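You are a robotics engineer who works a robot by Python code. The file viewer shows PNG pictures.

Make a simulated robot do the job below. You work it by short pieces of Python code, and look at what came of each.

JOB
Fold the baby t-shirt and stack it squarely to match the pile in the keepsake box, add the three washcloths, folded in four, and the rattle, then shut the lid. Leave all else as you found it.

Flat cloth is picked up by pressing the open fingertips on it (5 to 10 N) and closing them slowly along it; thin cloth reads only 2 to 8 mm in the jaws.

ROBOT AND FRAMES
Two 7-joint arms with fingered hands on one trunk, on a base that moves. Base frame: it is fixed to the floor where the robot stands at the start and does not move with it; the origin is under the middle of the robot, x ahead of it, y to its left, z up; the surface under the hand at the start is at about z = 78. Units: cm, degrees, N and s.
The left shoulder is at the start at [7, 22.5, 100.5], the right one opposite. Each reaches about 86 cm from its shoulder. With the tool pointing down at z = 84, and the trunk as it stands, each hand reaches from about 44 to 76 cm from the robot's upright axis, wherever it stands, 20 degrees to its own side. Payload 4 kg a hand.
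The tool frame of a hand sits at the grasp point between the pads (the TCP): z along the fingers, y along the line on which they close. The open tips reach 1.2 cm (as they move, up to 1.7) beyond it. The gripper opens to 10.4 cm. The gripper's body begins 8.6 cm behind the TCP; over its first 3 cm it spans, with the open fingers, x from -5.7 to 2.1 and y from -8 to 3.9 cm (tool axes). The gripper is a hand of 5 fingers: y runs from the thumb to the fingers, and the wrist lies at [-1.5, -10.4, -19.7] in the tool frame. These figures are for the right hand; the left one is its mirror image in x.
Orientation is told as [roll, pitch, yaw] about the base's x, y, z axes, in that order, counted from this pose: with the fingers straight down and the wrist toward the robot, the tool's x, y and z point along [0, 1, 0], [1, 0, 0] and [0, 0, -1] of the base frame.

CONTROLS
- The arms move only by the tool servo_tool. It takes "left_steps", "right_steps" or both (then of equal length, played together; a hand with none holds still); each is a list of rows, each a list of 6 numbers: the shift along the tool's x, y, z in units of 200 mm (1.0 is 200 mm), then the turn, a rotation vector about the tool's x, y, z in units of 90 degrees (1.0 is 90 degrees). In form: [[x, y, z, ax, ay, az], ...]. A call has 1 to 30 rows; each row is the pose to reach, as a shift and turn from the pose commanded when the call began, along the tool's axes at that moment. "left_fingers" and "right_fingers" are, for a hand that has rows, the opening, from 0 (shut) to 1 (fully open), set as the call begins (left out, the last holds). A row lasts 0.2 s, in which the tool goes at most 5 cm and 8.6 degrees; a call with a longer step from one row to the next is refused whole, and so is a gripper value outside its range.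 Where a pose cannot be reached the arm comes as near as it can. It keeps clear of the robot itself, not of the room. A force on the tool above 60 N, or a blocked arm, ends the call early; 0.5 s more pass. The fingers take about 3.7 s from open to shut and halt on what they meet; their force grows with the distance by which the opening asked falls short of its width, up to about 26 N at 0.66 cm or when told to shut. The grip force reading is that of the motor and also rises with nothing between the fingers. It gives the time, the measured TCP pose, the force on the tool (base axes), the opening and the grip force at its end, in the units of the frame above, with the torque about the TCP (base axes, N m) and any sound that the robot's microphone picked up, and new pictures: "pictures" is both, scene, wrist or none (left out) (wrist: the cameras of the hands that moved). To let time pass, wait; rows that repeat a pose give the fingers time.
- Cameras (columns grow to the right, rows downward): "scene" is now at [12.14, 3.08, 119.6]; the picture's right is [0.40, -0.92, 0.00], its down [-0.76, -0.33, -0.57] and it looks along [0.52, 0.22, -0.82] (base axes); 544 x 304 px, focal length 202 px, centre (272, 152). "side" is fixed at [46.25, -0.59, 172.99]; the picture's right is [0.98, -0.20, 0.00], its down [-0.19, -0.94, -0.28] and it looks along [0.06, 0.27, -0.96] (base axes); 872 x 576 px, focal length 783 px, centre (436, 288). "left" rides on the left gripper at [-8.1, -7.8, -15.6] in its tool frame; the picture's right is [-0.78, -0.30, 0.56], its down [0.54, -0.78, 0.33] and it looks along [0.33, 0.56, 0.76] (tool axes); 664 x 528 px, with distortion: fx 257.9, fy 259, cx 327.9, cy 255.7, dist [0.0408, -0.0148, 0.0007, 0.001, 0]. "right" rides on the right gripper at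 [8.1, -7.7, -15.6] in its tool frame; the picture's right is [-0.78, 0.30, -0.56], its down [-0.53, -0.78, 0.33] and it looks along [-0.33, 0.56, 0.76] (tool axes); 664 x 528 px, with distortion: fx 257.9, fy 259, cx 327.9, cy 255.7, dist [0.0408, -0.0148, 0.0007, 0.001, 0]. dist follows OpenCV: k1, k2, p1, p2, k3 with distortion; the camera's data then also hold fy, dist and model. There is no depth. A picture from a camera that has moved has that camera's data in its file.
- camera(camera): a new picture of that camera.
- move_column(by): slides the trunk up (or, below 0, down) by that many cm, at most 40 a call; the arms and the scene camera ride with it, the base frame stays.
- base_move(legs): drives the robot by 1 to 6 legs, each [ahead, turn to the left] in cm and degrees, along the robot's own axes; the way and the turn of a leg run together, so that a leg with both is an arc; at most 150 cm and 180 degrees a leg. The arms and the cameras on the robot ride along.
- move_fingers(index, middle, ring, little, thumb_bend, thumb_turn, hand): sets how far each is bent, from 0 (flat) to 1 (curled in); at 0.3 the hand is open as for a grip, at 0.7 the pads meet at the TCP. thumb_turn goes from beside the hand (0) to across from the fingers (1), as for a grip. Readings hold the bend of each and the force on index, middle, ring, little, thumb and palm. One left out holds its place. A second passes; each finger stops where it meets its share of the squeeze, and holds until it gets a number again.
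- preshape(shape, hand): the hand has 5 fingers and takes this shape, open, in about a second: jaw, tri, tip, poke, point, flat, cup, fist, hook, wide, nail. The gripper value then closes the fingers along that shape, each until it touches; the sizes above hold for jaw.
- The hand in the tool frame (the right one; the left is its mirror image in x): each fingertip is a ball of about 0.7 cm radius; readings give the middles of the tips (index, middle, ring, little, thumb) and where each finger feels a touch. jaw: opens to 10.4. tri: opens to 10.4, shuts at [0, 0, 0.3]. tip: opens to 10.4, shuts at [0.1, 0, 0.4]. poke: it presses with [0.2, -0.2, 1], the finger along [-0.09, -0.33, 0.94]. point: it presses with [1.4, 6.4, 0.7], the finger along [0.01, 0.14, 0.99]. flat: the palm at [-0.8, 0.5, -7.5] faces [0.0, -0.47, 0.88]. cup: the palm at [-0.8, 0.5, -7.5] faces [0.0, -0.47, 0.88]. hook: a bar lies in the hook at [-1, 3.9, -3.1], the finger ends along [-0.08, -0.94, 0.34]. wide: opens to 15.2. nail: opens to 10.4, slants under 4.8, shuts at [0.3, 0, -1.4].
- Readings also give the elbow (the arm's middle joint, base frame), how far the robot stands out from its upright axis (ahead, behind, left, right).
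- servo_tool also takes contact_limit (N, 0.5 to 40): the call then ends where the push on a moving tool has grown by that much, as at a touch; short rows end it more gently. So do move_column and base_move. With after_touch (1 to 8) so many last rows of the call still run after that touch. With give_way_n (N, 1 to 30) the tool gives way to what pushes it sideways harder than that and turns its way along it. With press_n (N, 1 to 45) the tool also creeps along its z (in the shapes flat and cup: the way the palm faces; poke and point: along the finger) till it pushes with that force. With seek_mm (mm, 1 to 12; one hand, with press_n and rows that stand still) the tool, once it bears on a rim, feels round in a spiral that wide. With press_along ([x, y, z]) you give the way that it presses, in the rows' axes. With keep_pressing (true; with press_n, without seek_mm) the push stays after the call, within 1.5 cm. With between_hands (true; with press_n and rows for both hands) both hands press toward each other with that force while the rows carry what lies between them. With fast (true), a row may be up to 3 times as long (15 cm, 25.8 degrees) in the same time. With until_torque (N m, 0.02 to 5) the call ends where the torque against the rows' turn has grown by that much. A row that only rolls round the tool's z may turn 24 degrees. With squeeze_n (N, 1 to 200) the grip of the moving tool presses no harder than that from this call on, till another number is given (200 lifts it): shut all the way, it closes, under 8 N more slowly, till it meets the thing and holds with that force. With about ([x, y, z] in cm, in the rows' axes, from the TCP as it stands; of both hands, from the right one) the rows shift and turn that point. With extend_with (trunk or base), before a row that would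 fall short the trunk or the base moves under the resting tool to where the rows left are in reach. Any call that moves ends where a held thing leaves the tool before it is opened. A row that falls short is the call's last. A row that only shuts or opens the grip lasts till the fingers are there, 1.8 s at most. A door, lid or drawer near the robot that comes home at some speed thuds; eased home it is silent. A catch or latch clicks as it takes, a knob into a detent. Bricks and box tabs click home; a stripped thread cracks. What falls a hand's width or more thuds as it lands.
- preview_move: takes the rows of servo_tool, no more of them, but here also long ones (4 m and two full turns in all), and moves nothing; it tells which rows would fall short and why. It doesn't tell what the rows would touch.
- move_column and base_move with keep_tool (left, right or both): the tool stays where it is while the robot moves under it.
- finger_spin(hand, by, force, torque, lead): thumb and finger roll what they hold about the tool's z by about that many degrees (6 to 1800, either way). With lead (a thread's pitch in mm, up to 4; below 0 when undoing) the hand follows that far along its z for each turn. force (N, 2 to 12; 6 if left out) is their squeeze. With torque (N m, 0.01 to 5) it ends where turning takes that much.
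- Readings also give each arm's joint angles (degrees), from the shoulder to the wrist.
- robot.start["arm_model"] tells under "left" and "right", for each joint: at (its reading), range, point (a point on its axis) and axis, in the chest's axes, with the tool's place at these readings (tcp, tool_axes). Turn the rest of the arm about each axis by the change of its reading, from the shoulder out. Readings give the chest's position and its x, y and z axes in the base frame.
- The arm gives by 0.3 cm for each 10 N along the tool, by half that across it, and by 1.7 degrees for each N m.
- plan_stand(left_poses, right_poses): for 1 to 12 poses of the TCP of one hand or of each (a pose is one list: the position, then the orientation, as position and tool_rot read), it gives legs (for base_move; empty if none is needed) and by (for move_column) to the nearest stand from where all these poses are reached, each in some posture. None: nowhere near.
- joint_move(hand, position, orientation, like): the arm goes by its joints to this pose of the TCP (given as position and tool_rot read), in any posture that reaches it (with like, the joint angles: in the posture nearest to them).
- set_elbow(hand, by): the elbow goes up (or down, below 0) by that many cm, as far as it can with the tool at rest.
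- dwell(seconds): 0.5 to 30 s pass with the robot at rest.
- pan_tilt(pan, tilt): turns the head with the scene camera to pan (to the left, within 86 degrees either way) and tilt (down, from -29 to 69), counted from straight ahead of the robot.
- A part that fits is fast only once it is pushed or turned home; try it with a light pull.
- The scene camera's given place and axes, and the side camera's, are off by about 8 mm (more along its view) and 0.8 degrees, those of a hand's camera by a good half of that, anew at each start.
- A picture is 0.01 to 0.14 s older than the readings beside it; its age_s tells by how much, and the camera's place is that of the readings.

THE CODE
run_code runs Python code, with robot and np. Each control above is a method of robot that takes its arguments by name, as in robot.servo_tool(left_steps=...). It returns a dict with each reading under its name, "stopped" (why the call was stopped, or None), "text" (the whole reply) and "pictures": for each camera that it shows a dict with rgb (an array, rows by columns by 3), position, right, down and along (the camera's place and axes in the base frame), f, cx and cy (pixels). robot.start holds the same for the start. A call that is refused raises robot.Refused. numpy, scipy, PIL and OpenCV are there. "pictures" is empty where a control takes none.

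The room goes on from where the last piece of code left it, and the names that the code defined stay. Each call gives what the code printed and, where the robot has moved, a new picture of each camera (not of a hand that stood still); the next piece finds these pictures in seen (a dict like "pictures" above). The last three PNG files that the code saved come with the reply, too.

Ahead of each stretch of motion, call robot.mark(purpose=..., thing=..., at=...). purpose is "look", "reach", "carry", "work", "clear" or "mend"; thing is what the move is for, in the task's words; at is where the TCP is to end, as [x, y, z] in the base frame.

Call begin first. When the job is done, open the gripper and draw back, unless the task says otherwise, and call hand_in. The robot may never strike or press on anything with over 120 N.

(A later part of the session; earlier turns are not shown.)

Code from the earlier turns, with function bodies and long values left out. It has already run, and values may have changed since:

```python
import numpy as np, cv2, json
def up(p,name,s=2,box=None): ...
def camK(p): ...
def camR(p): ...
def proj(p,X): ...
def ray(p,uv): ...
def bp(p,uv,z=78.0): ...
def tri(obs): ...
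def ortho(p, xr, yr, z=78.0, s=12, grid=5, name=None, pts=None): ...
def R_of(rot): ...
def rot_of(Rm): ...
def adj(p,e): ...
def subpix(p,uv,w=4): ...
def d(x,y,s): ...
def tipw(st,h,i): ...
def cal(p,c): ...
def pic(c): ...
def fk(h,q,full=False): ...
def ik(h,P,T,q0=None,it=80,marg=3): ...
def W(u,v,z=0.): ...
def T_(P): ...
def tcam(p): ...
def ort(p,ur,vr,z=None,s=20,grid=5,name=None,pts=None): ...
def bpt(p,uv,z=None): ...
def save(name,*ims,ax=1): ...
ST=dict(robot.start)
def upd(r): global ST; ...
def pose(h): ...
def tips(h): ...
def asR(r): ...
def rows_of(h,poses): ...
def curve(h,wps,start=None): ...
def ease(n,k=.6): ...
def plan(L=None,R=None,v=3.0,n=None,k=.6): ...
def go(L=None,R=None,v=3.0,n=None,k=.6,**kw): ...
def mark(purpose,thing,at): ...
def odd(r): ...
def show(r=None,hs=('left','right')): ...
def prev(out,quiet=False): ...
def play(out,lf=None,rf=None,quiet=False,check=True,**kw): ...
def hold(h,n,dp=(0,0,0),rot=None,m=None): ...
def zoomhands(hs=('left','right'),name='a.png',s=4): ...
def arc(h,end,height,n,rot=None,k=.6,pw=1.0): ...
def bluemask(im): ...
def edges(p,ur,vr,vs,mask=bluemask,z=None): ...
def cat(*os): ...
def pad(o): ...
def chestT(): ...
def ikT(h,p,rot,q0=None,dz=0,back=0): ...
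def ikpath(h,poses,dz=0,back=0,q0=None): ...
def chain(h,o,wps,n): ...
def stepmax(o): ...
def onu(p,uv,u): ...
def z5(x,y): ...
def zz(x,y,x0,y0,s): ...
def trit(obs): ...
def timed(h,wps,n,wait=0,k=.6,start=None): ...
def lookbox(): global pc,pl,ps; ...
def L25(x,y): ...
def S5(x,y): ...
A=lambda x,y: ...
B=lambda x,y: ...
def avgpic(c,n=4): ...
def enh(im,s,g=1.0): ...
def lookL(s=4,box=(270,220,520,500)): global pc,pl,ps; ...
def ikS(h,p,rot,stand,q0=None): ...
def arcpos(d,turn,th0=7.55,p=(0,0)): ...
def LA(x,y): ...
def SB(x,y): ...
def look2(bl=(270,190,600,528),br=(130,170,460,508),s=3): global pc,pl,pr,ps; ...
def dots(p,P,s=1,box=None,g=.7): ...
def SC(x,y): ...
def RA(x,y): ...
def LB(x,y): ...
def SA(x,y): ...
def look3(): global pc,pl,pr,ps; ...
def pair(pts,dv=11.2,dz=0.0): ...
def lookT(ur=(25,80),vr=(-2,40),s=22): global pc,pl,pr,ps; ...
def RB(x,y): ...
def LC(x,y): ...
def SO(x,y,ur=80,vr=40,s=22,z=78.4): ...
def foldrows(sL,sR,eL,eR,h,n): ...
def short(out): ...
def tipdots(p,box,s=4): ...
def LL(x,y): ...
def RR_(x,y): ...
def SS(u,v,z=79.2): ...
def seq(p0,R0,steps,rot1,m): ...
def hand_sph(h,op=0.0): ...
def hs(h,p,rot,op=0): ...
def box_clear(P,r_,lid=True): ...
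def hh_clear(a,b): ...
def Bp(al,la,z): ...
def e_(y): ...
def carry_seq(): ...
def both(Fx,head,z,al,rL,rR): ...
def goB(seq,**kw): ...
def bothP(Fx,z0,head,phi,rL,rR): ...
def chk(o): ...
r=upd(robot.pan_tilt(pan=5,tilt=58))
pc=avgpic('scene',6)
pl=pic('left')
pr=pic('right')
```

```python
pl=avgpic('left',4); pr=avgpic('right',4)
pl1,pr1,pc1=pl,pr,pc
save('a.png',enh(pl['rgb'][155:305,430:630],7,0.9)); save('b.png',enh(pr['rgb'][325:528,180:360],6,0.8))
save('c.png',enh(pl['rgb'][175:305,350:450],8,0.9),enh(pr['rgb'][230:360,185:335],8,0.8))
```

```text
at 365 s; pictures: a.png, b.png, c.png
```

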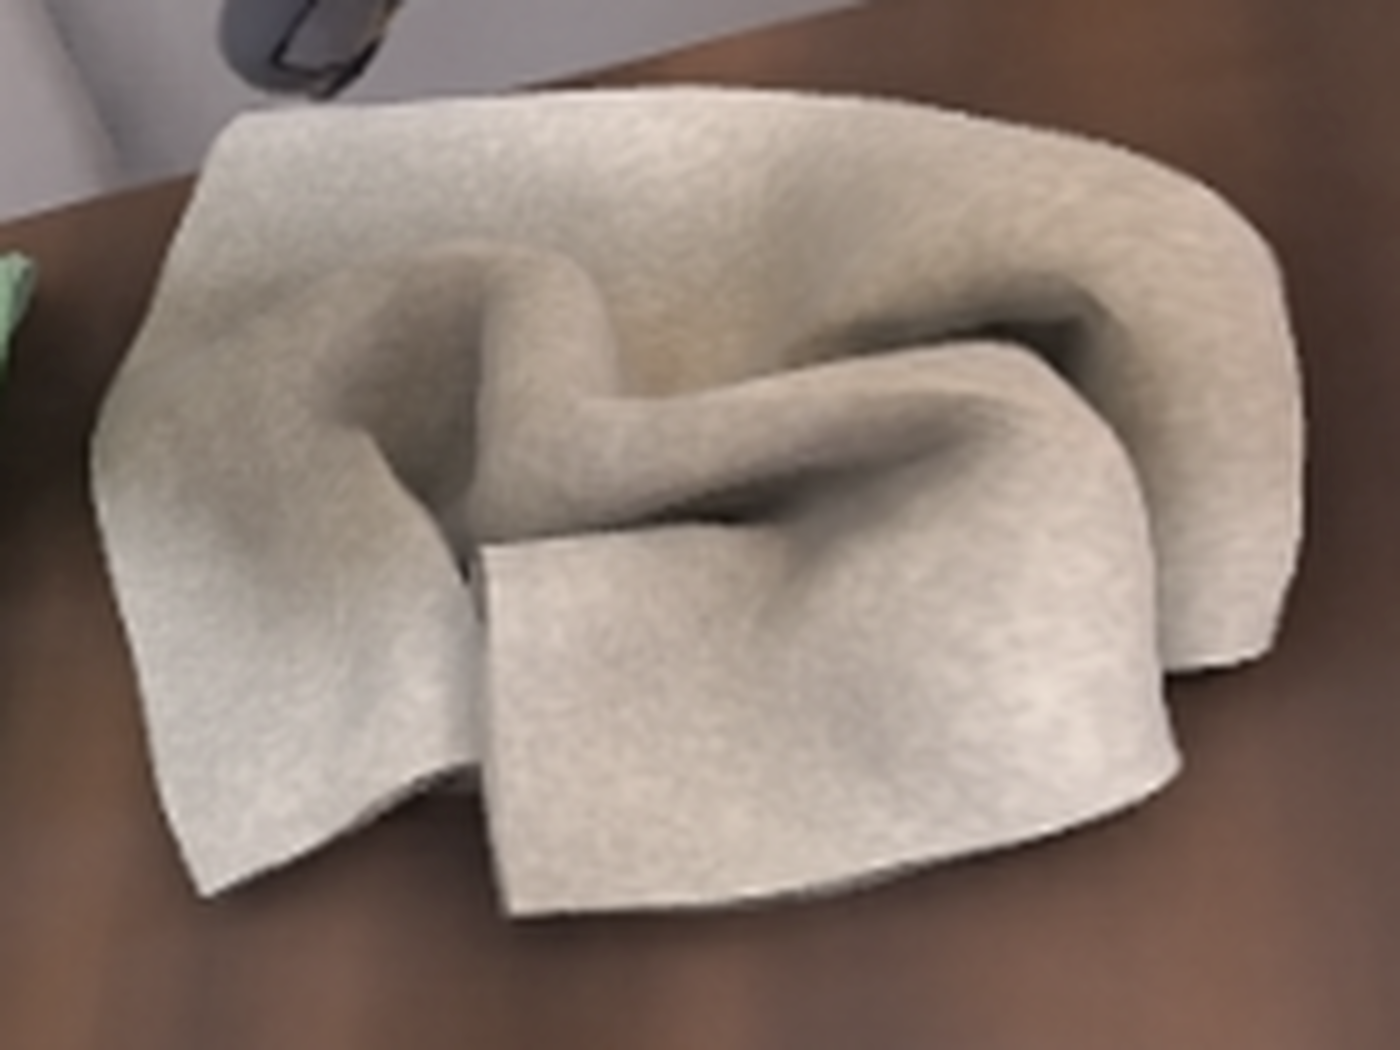

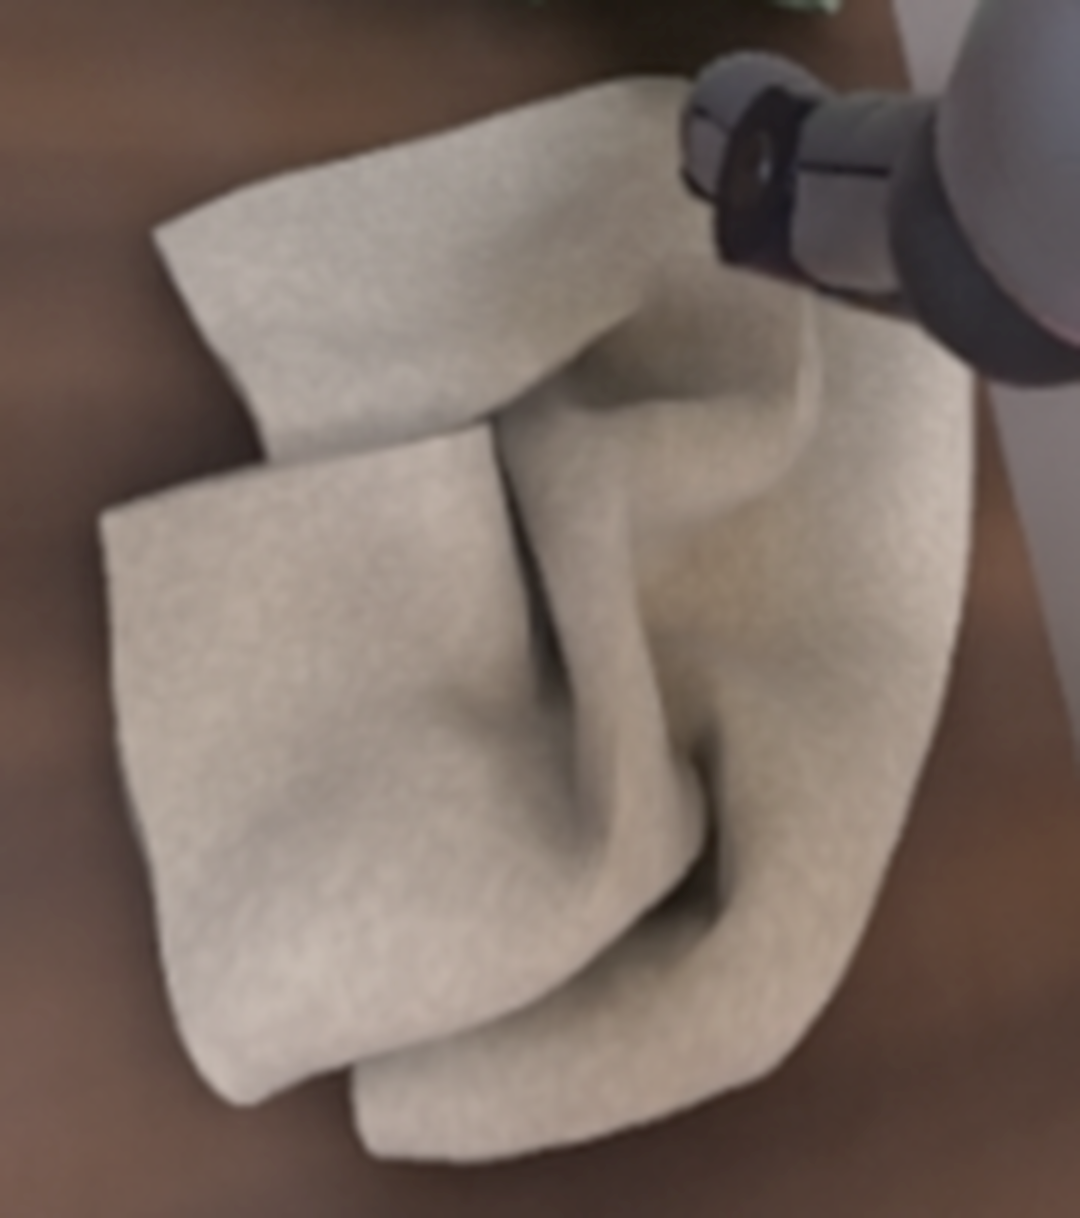

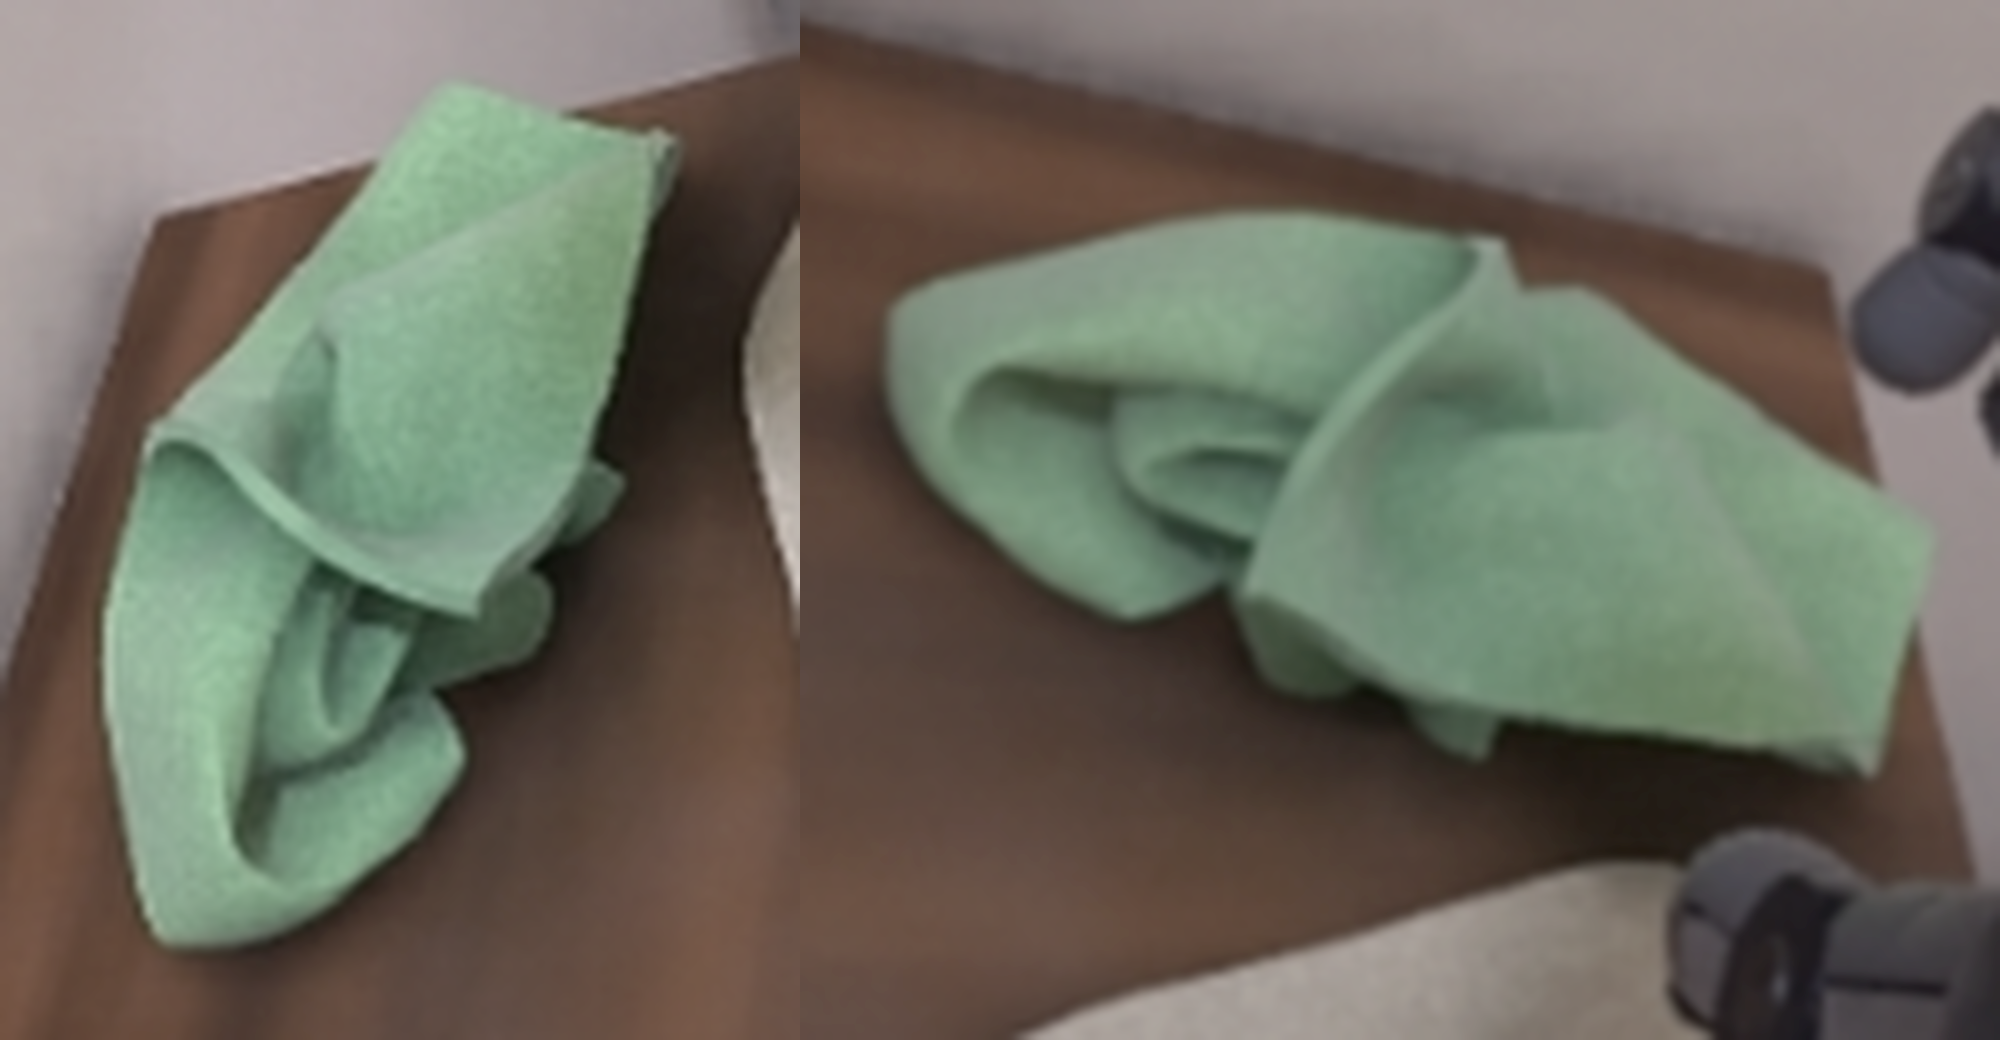

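```python
Lb=lambda x,y:(pl1,zz(x,y,430,155,7)); Rb=lambda x,y:(pr1,zz(x,y,180,325,6))
for nm,a,b in (('A',(205,895),(155,235)),('C',(510,915),(100,518)),('D',(482,548),(490,425)),('E',(1180,770),(240,1103)),('F',(1275,650),(372,1155)),('G',(92,450),(630,78))):
    print(nm,trit([Lb(*a),Rb(*b)]))
for z in (78.5,80,81.5,83): print('B',z,bpt(pl1,zz(235,115,430,155,7),z))
c0=np.array([16.,-1,142.5]); print(T_(pc1['position']))
Lg=lambda x,y:(pl1,zz(x,y,350,175,8)); Rg=lambda x,y:(pr1,zz(x-800,y,185,230,8))
for nm,a,b in (('g1',(478,615),(1240,595)),('g2',(150,430),(1485,240)),('g3',(672,135),(1872,775)),('g4',(450,82),(1935,535)),('g5',(165,945),(888,320)),('g6',(462,760),(1130,620)),('g7',(625,482),(1485,760))):
    print(nm,trit([Lg(*a),Rg(*b)]))
```

```text
A (array([ 59.85, -10.9 ,  78.28]), [[1.9, 0.5], [0.6, -2.2]])
C (array([ 54.91, -10.13,  79.19]), [[2.4, 0.5], [0.7, -2.7]])
D (array([ 55.2 , -16.13,  81.14]), [[2.0, 0.3], [0.3, -2.1]])
E (array([ 47.28, -12.78,  78.76]), [[3.6, 0.2], [0.4, -3.9]])
F (array([ 46.23, -14.75,  78.64]), [[3.3, 0.0], [0.2, -3.5]])
G (array([ 62.54, -20.55,  80.11]), [[1.8, 0.4], [0.4, -1.9]])
B 78.5 [ 61.63 -31.76  78.5 ]
B 80 [ 61.02 -30.02  80.  ]
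B 81.5 [ 60.41 -28.28  81.5 ]
B 83 [ 59.8  -26.53  83.  ]
[ 19.71   1.4  142.17]
g1 (array([ 64.95, -13.03,  83.27]), [[1.1, 0.4], [0.4, -1.3]])
g2 (array([ 72.01, -17.06,  84.78]), [[1.1, 0.5], [0.5, -1.2]])
g3 (array([ 65.25, -27.61,  79.26]), [[2.0, 0.4], [0.4, -2.1]])
g4 (array([ 70.3 , -29.7 ,  80.59]), [[1.0, 0.4], [0.3, -1.0]])
g5 (array([72.72, -8.63, 78.82]), [[1.5, 0.6], [0.7, -1.8]])
g6 (array([ 67.45, -13.  ,  78.38]), [[1.4, 0.5], [0.5, -1.6]])
g7 (array([ 65.68, -19.81,  77.68]), [[1.4, 0.4], [0.4, -1.5]])
at 365 s; pictures: none, as the robot has not moved
```

```python
rl=[-3,3,-12]
thumb=np.array([57.8,-12.6,0]); oL=thumb+2.15*e_(-12)
mark('reach','washcloths',(oL[0],oL[1],80.6))
o=plan(L=[((61,-7,90),[-2,-5,-32]),((oL[0],oL[1]+.3,83.5),rl),((oL[0],oL[1],81.0),rl)],R=[((55,-25,98),[3,-17,-12]),((54,-33,96),[0,-12,0])],v=2.6)
chk(o)
r=play(o,lf=0.28,rf=0.28)
print(tips('left').round(1))
pl=pic('left');pr=pic('right')
P=tips('left')[[0,1,2,4]].copy(); P[:,2]=78.5
save('a.png',dots(pl,P,4,(230,180,480,430),0.9))
```

```text
hh 3.4 box [np.float64(12.8), np.float64(21.5)]
t 368.0 stopped: None {'stops so far': 1}
  left [ 59.93 -13.1   80.99] [ -3.     2.9  -11.85] F [1.33 2.9  0.9 ] w 2.87 gf 0.1 [0.0, 0.0, 0.1, 0.0, 0.0, 0.0]
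  right [ 54.04 -33.07  95.97] [  0.1  -12.    -0.15] F [-0.42  0.15 -1.2 ] w 2.84 gf 0.0 [0.0, 0.0, 0.0, 0.0, 0.1, 0.1]
[[ 61.9 -14.2  80.6]
 [ 62.4 -12.4  80.4]
 [ 62.7 -10.8  80.8]
 [ 63.3  -9.4  81.9]
 [ 57.7 -12.6  80.8]]
at 368 s; pictures: scene, right, left, side, a.png
```

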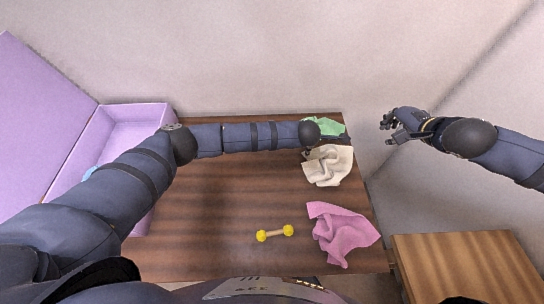

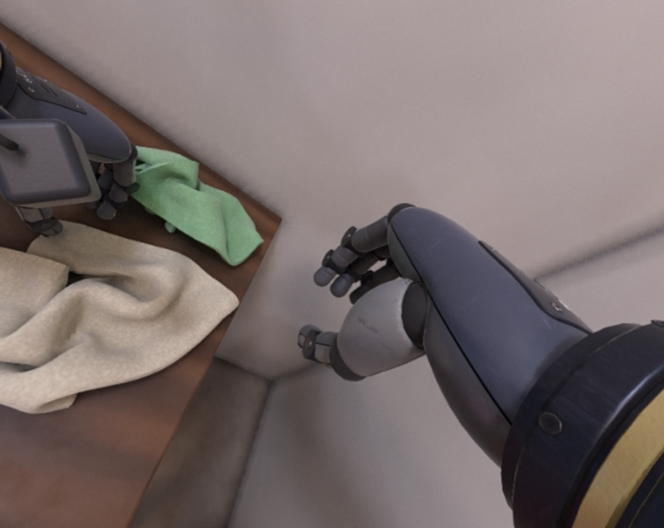

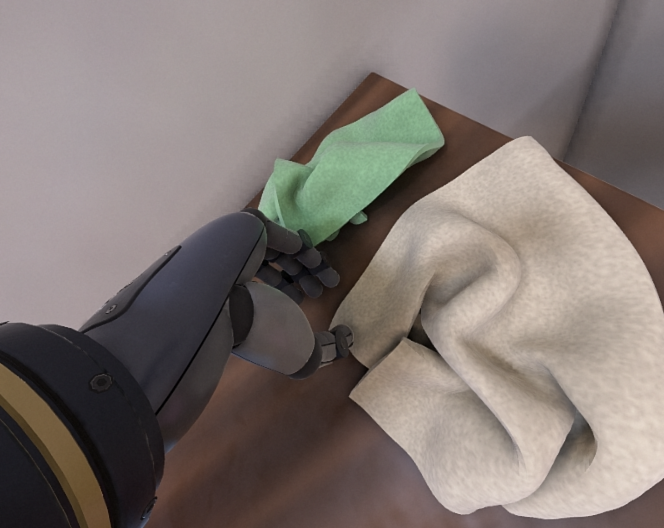

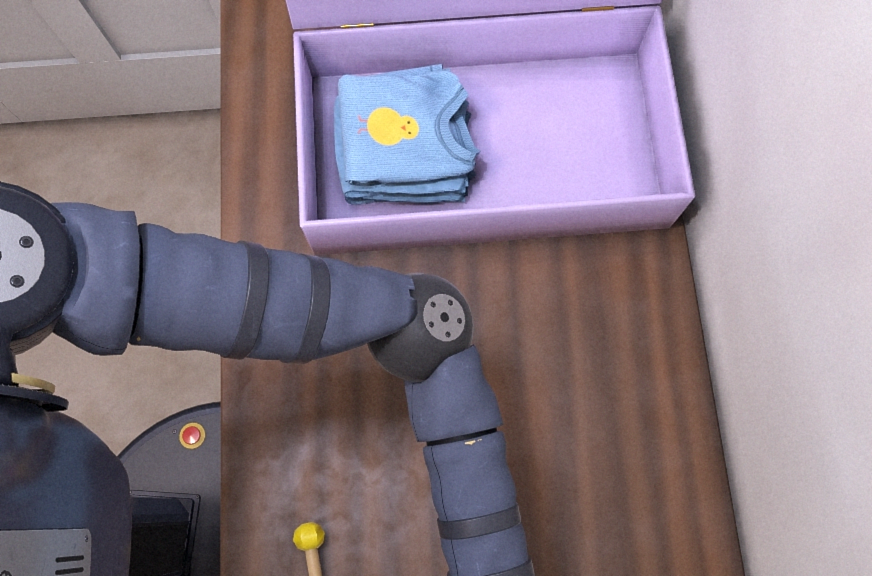

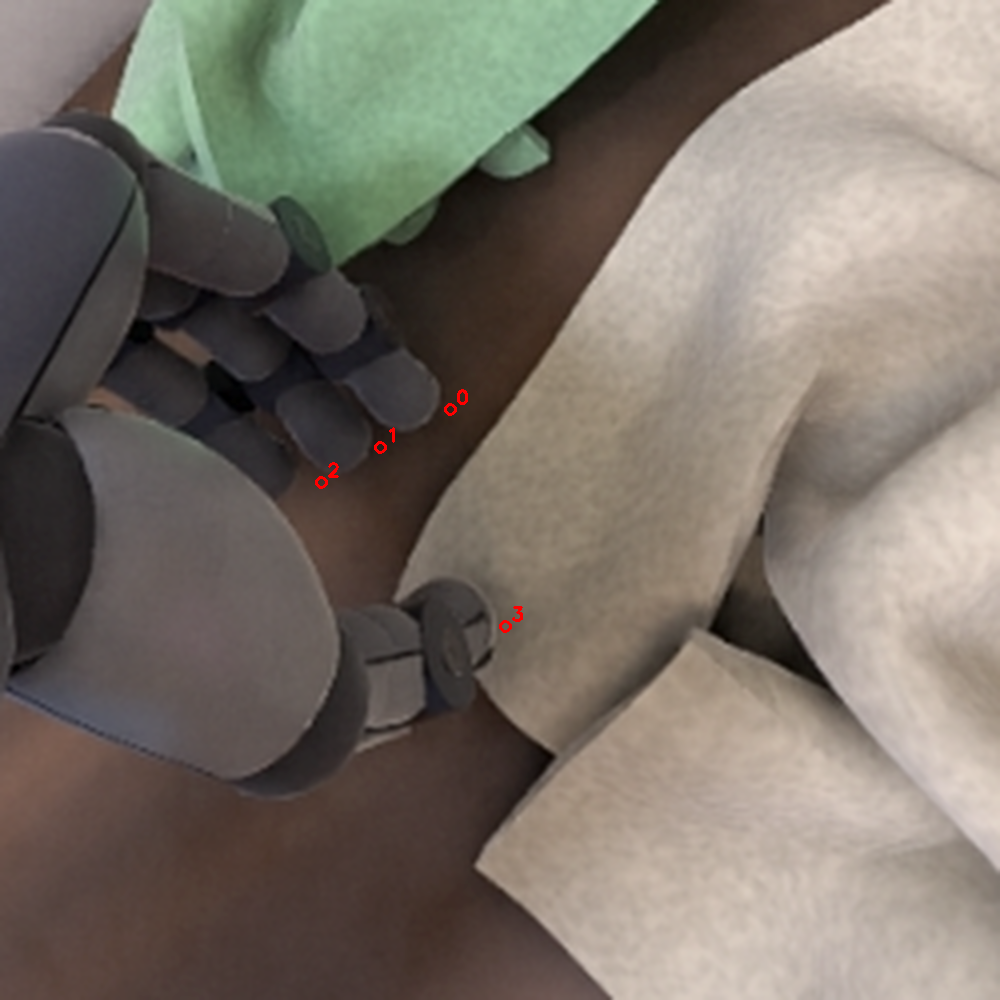

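```python
def pinch(h,dp,yaw,shift,n=7,press=6,dz=-0.12,rot=None,m=5):
    r=play({h:hold(h,2,dp,rot=rot)},quiet=True)
    r=play({h:hold(h,4)},press_n=press,check=False,quiet=True)
    print(h,'pressed',tips(h)[[0,1,2,4]].round(1).tolist(),ST[h+'_finger forces'])
    r=play({h:hold(h,n,(*(shift*e_(yaw))[:2],dz),m=m)},check=False,**{h[0]+'f':0})
    return r
mark('reach','washcloths',(58.6,-13,79.4))
r=pinch('left',(0,-0.25,-1.1),-12,-1.3)
pl=pic('left'); save('a.png',enh(pl['rgb'][180:430,230:480],4,0.9))
```

```text
left pressed [[61.8, -14.4, 79.0], [62.3, -12.7, 78.8], [62.6, -11.1, 79.2], [57.6, -12.9, 79.2]] [0.0, 0.0, 0.1, 0.0, 0.0, 0.0]
t 372.0 stopped: None {'stops so far': 1}
  left [ 58.61 -13.11  79.34] [ -3.1    2.7  -11.95] F [0.1  3.85 5.8 ] w 0.0 gf 26.0 [0.0, 0.1, 0.0, 0.0, 0.0, 0.1]
at 372 s; pictures: scene, left, side, a.png
```

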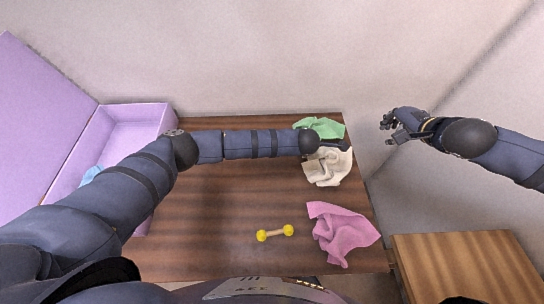

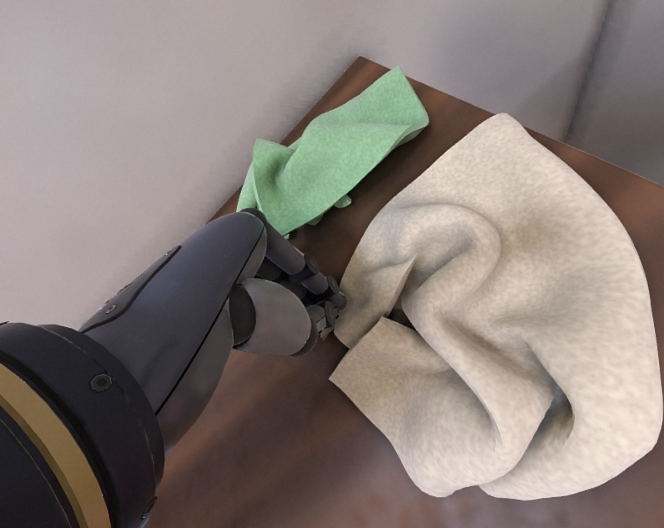

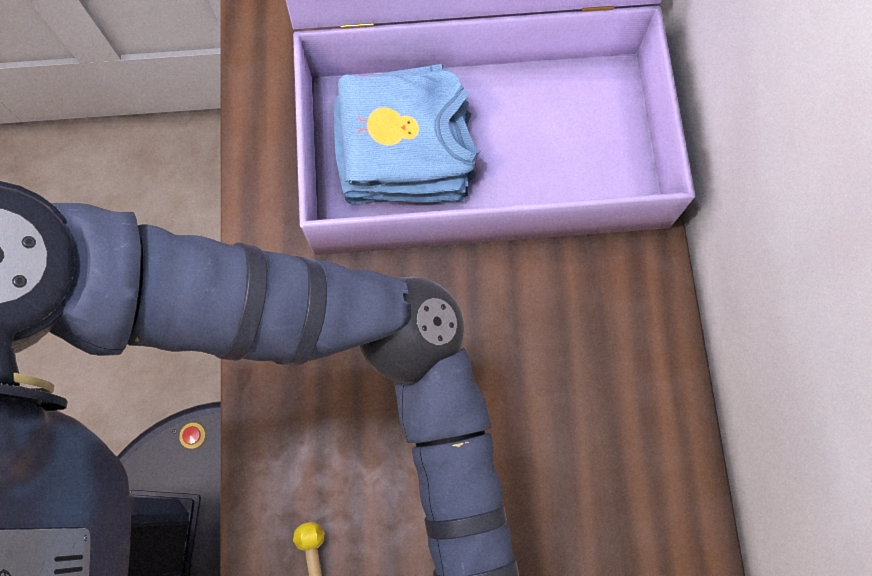

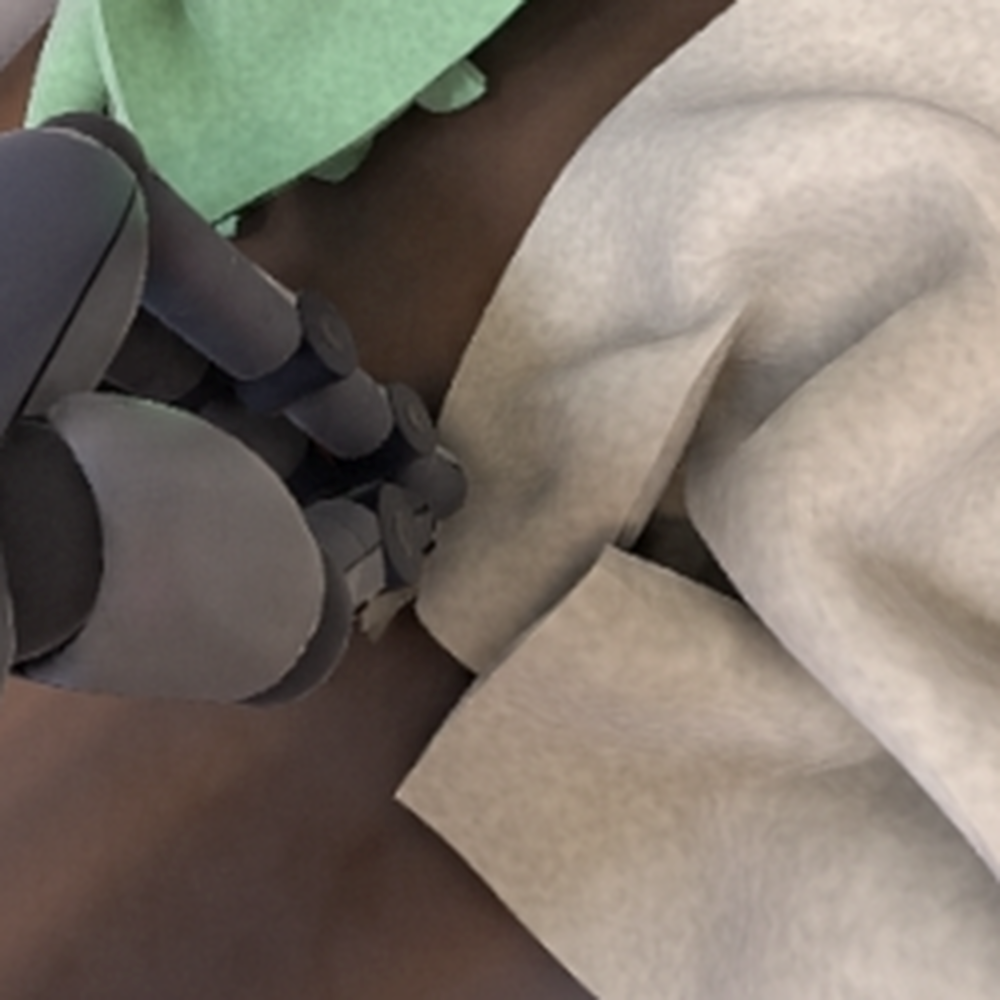

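```python
mark('carry','washcloths',(58,-4,92))
r=go(L=[((58.7,-12.6,83),[-3,0,-12]),((58.5,-9,88),[-2,-5,-12])],n=6)
pl=pic('left');pr=pic('right'); save('a.png',enh(pl['rgb'][180:528,230:600],3,0.9)); save('b.png',enh(pr['rgb'][100:450,0:350],3,0.8))
```

```text
t 373.8 stopped: None {'stops so far': 1}
  left [58.51 -8.92 87.7 ] [ -1.9   -4.6  -11.95] F [ 2.09  0.98 -1.8 ] w 0.0 gf 2.8 [0.1, 0.0, 0.0, 0.0, 0.0, 0.1]
at 374 s; pictures: scene, left, side, a.png, b.png
```

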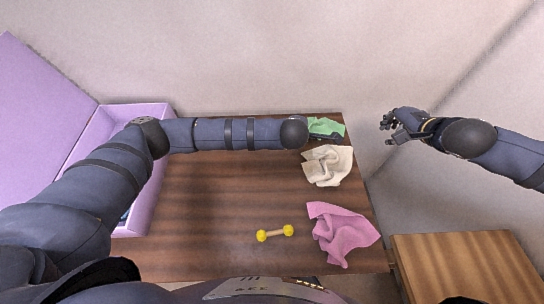

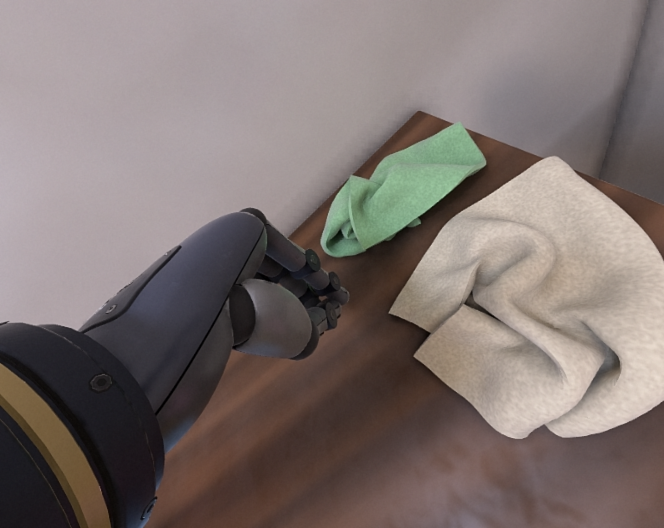

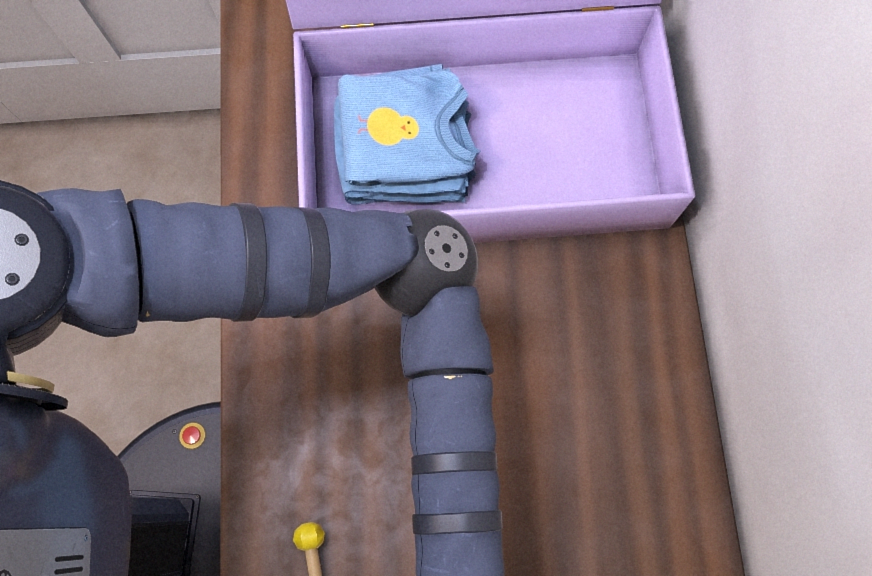

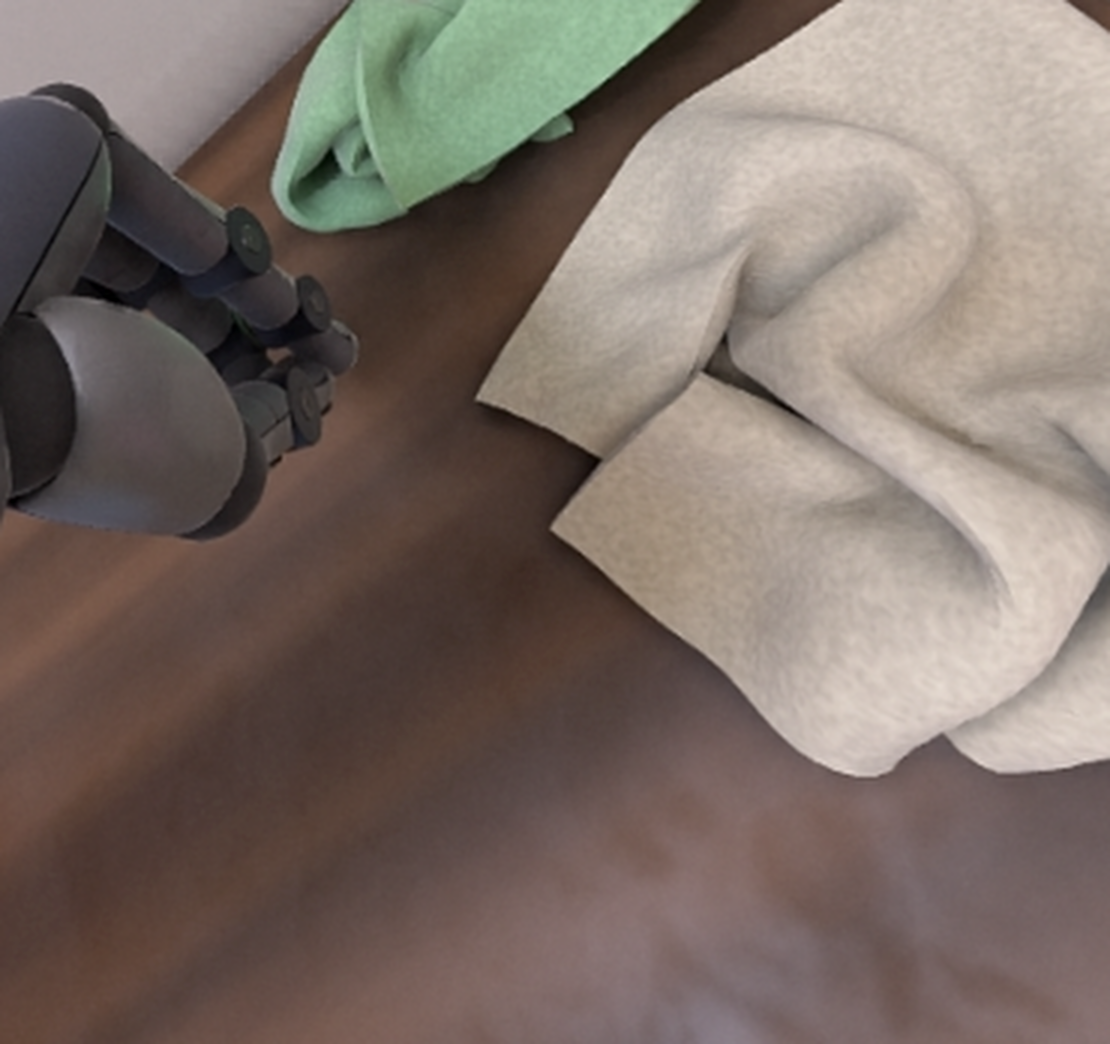

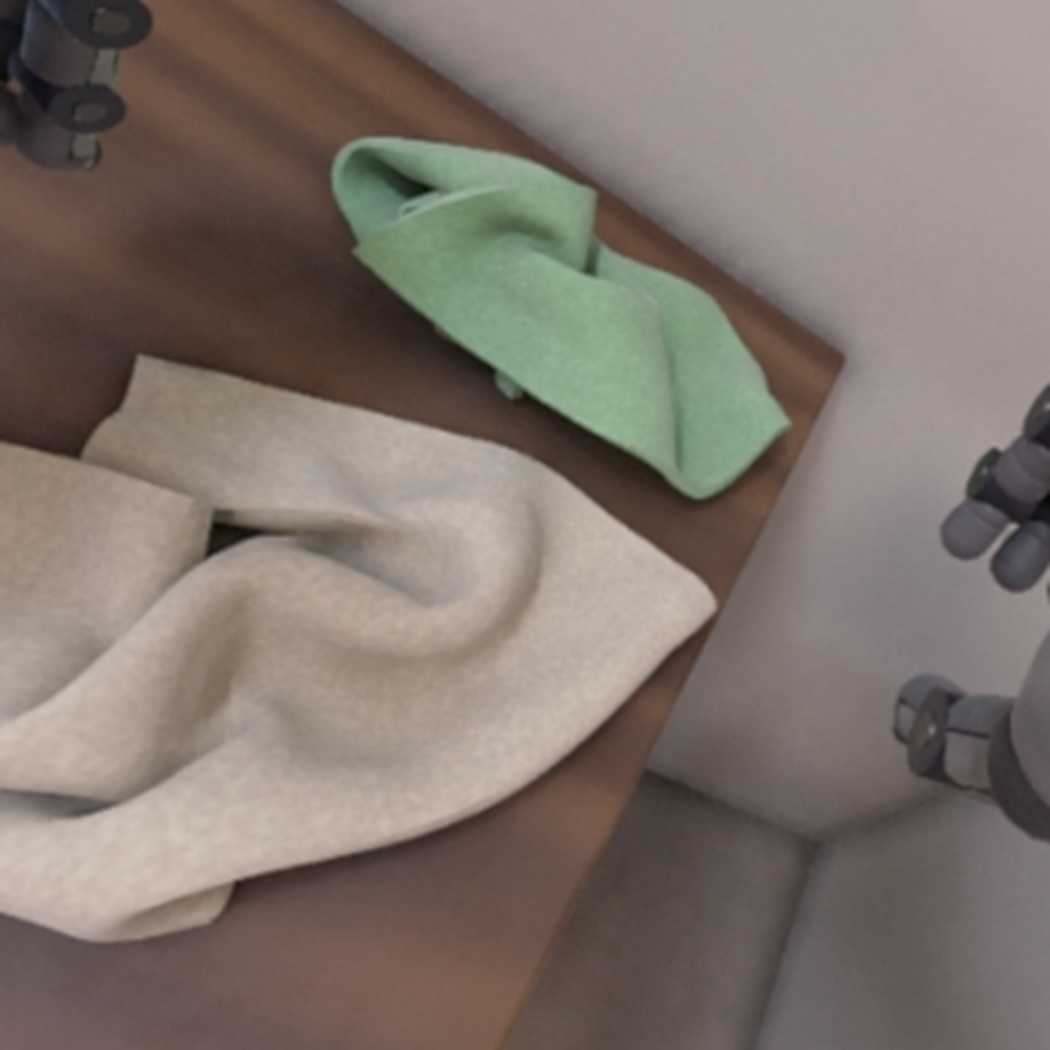

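```python
print('A',trit([(pl,zz(478,400,230,180,3)),(pr,zz(138,355,0,100,3))]))
print('D',trit([(pl,zz(700,372,230,180,3)),(pr,zz(213,505,0,100,3))]))
print('hump',trit([(pl,zz(600,458,230,180,3)),(pr,zz(82,458,0,100,3))]))
ort(pl,(44,70),(-32,-4),z=78.7,s=36,name='a.png')
```

```text
A (array([ 59.32, -10.53,  78.5 ]), [[-0.0, -0.0], [0.0, 0.0]])
D (array([ 55.1 , -15.99,  80.78]), [[0.0, 0.1], [0.1, -0.1]])
hump (array([ 55.27, -12.49,  79.54]), [[0.2, 0.3], [0.4, -0.2]])
at 374 s; pictures: a.png
```

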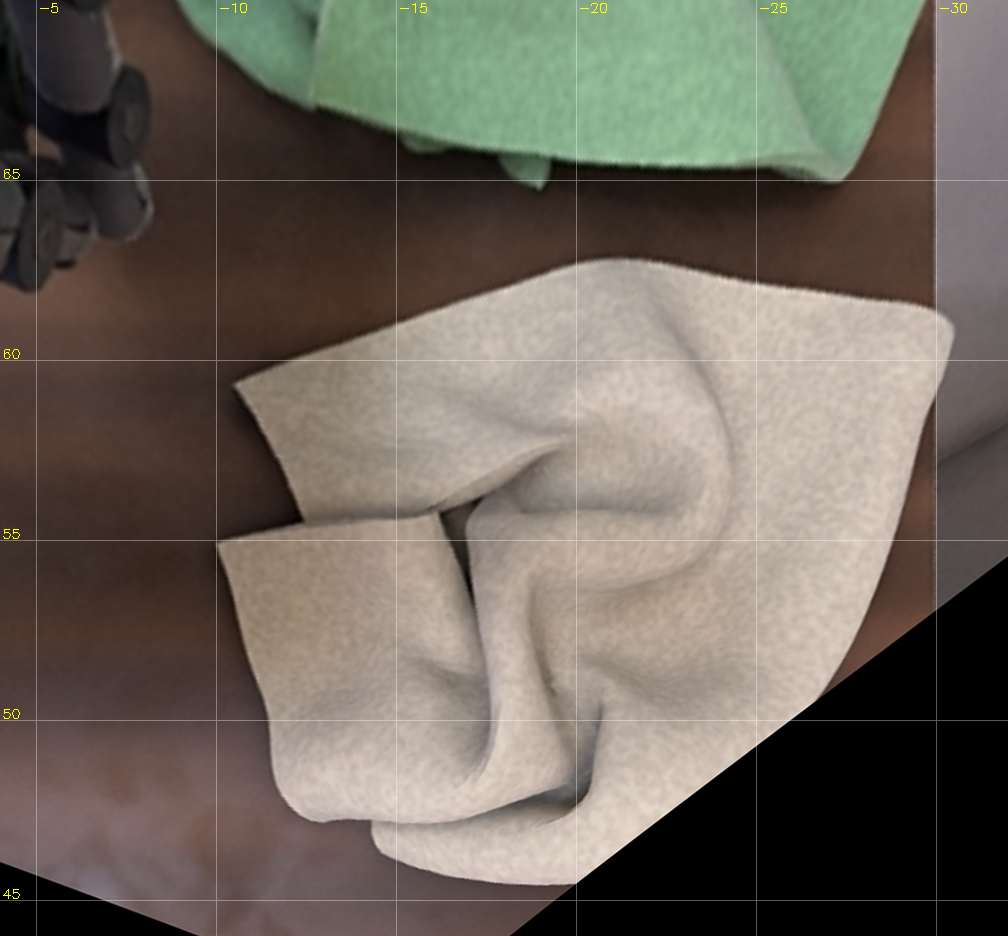

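```python
rl=[0,-2,-3]
thumb=np.array([57.1,-13.2,0]); oL=thumb+2.3*e_(-3)
mark('mend','washcloths',(57.9,-13.2,79.3))
o=plan(L=[((59.4,-12.3,84),rl),((oL[0],oL[1],80.0),rl)],n=7)
r=play(o,lf=0.31,quiet=True)
r=play({'left':hold('left',5)},press_n=8,check=False)
print(tips('left').round(2))
r=play({'left':hold('left',8,(*(-1.3*e_(-3))[:2],-0.1),rot=[0,-5,-3],m=5)},lf=0,check=False)
print(tips('left').round(2))
pl=pic('left'); save('a.png',enh(pl['rgb'][180:430,230:480],4,0.9))
```

```text
t 377.3 stopped: None {'stops so far': 1}
  left [ 59.34 -13.45  79.63] [-0.2  -2.1  -3.15] F [0.76 2.62 6.7 ] w 3.21 gf 0.1 [0.0, 0.0, 0.0, 0.1, 0.1, 0.0]
[[ 61.59 -14.16  79.31]
 [ 61.72 -12.48  79.27]
 [ 61.79 -10.76  79.71]
 [ 62.14  -9.4   80.88]
 [ 56.92 -13.35  79.27]]
t 379.3 stopped: None {'stops so far': 1}
  left [ 58.15 -13.39  79.54] [ 0.   -5.   -3.05] F [1.96 1.97 4.9 ] w 0.0 gf 25.8 [0.1, 0.0, 0.1, 0.1, 0.1, 0.0]
[[ 58.28 -14.1   79.1 ]
 [ 58.1  -12.33  79.21]
 [ 58.31 -10.57  79.45]
 [ 58.4   -9.05  80.8 ]
 [ 58.04 -13.39  79.4 ]]
at 379 s; pictures: scene, left, side, a.png
```

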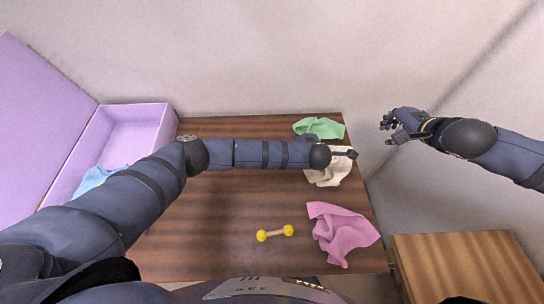

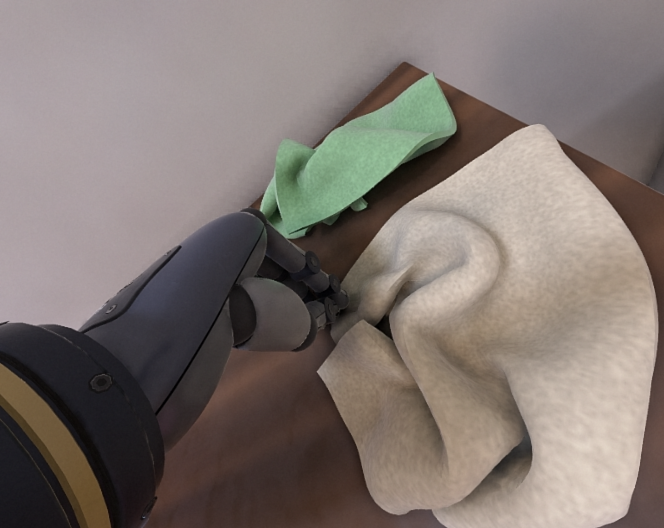

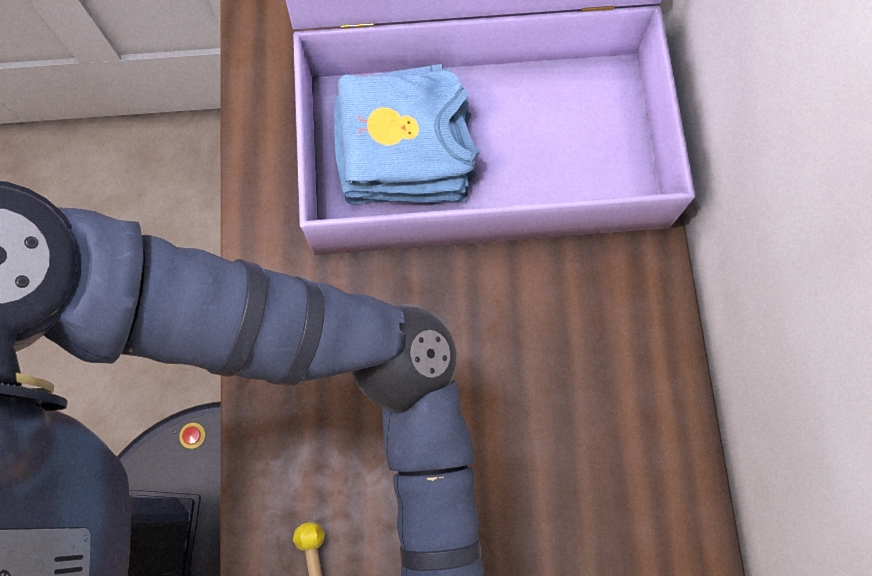

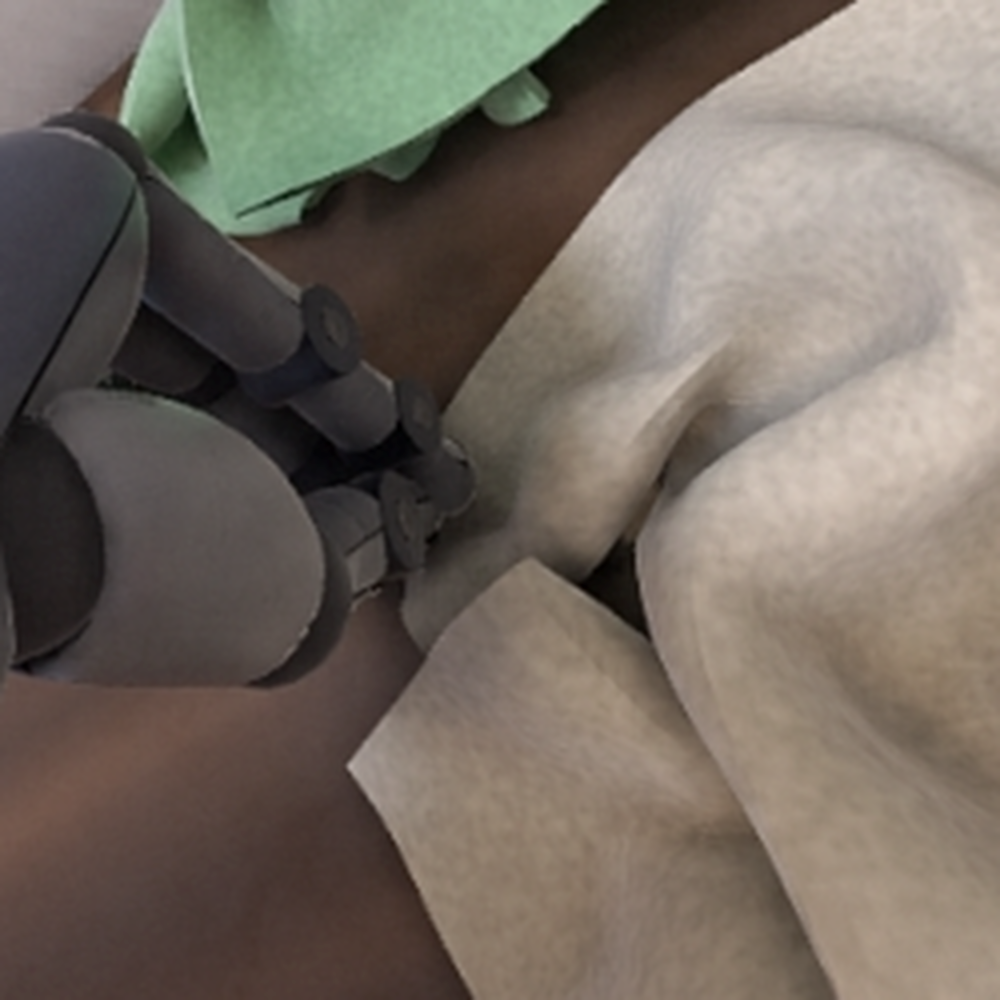

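```python
rl=[0,0,-85]
mark('mend','washcloths',(58.7,-14.2,81.5))
o=plan(L=[((58.4,-13.4,83),[0,-3,-20]),((58.6,-14.2,83.5),[0,0,-65]),((58.6,-14.3,82.3),rl)],v=2.5)
r=play(o,lf=0.46)
print(tips('left').round(2))
pl=pic('left'); pr=pic('right')
P=tips('left')[[0,1,2,4]].copy(); P[:,2]=78.6
save('a.png',dots(pl,P,4,(230,180,480,430),0.9)); save('b.png',dots(pr,P,4,(0,130,250,380),0.8))
```

```text
t 383.8 stopped: None {'stops so far': 1}
  left [ 58.59 -14.28  81.97] [  0.1    0.   -84.95] F [1.06 1.15 0.3 ] w 4.73 gf 0.0 [0.0, 0.0, 0.0, 0.0, 0.1, 0.0]
[[ 58.31 -17.38  81.53]
 [ 60.   -17.2   81.58]
 [ 61.48 -17.14  81.96]
 [ 63.03 -17.28  83.22]
 [ 58.35 -11.05  81.66]]
at 384 s; pictures: scene, left, side, a.png, b.png
```

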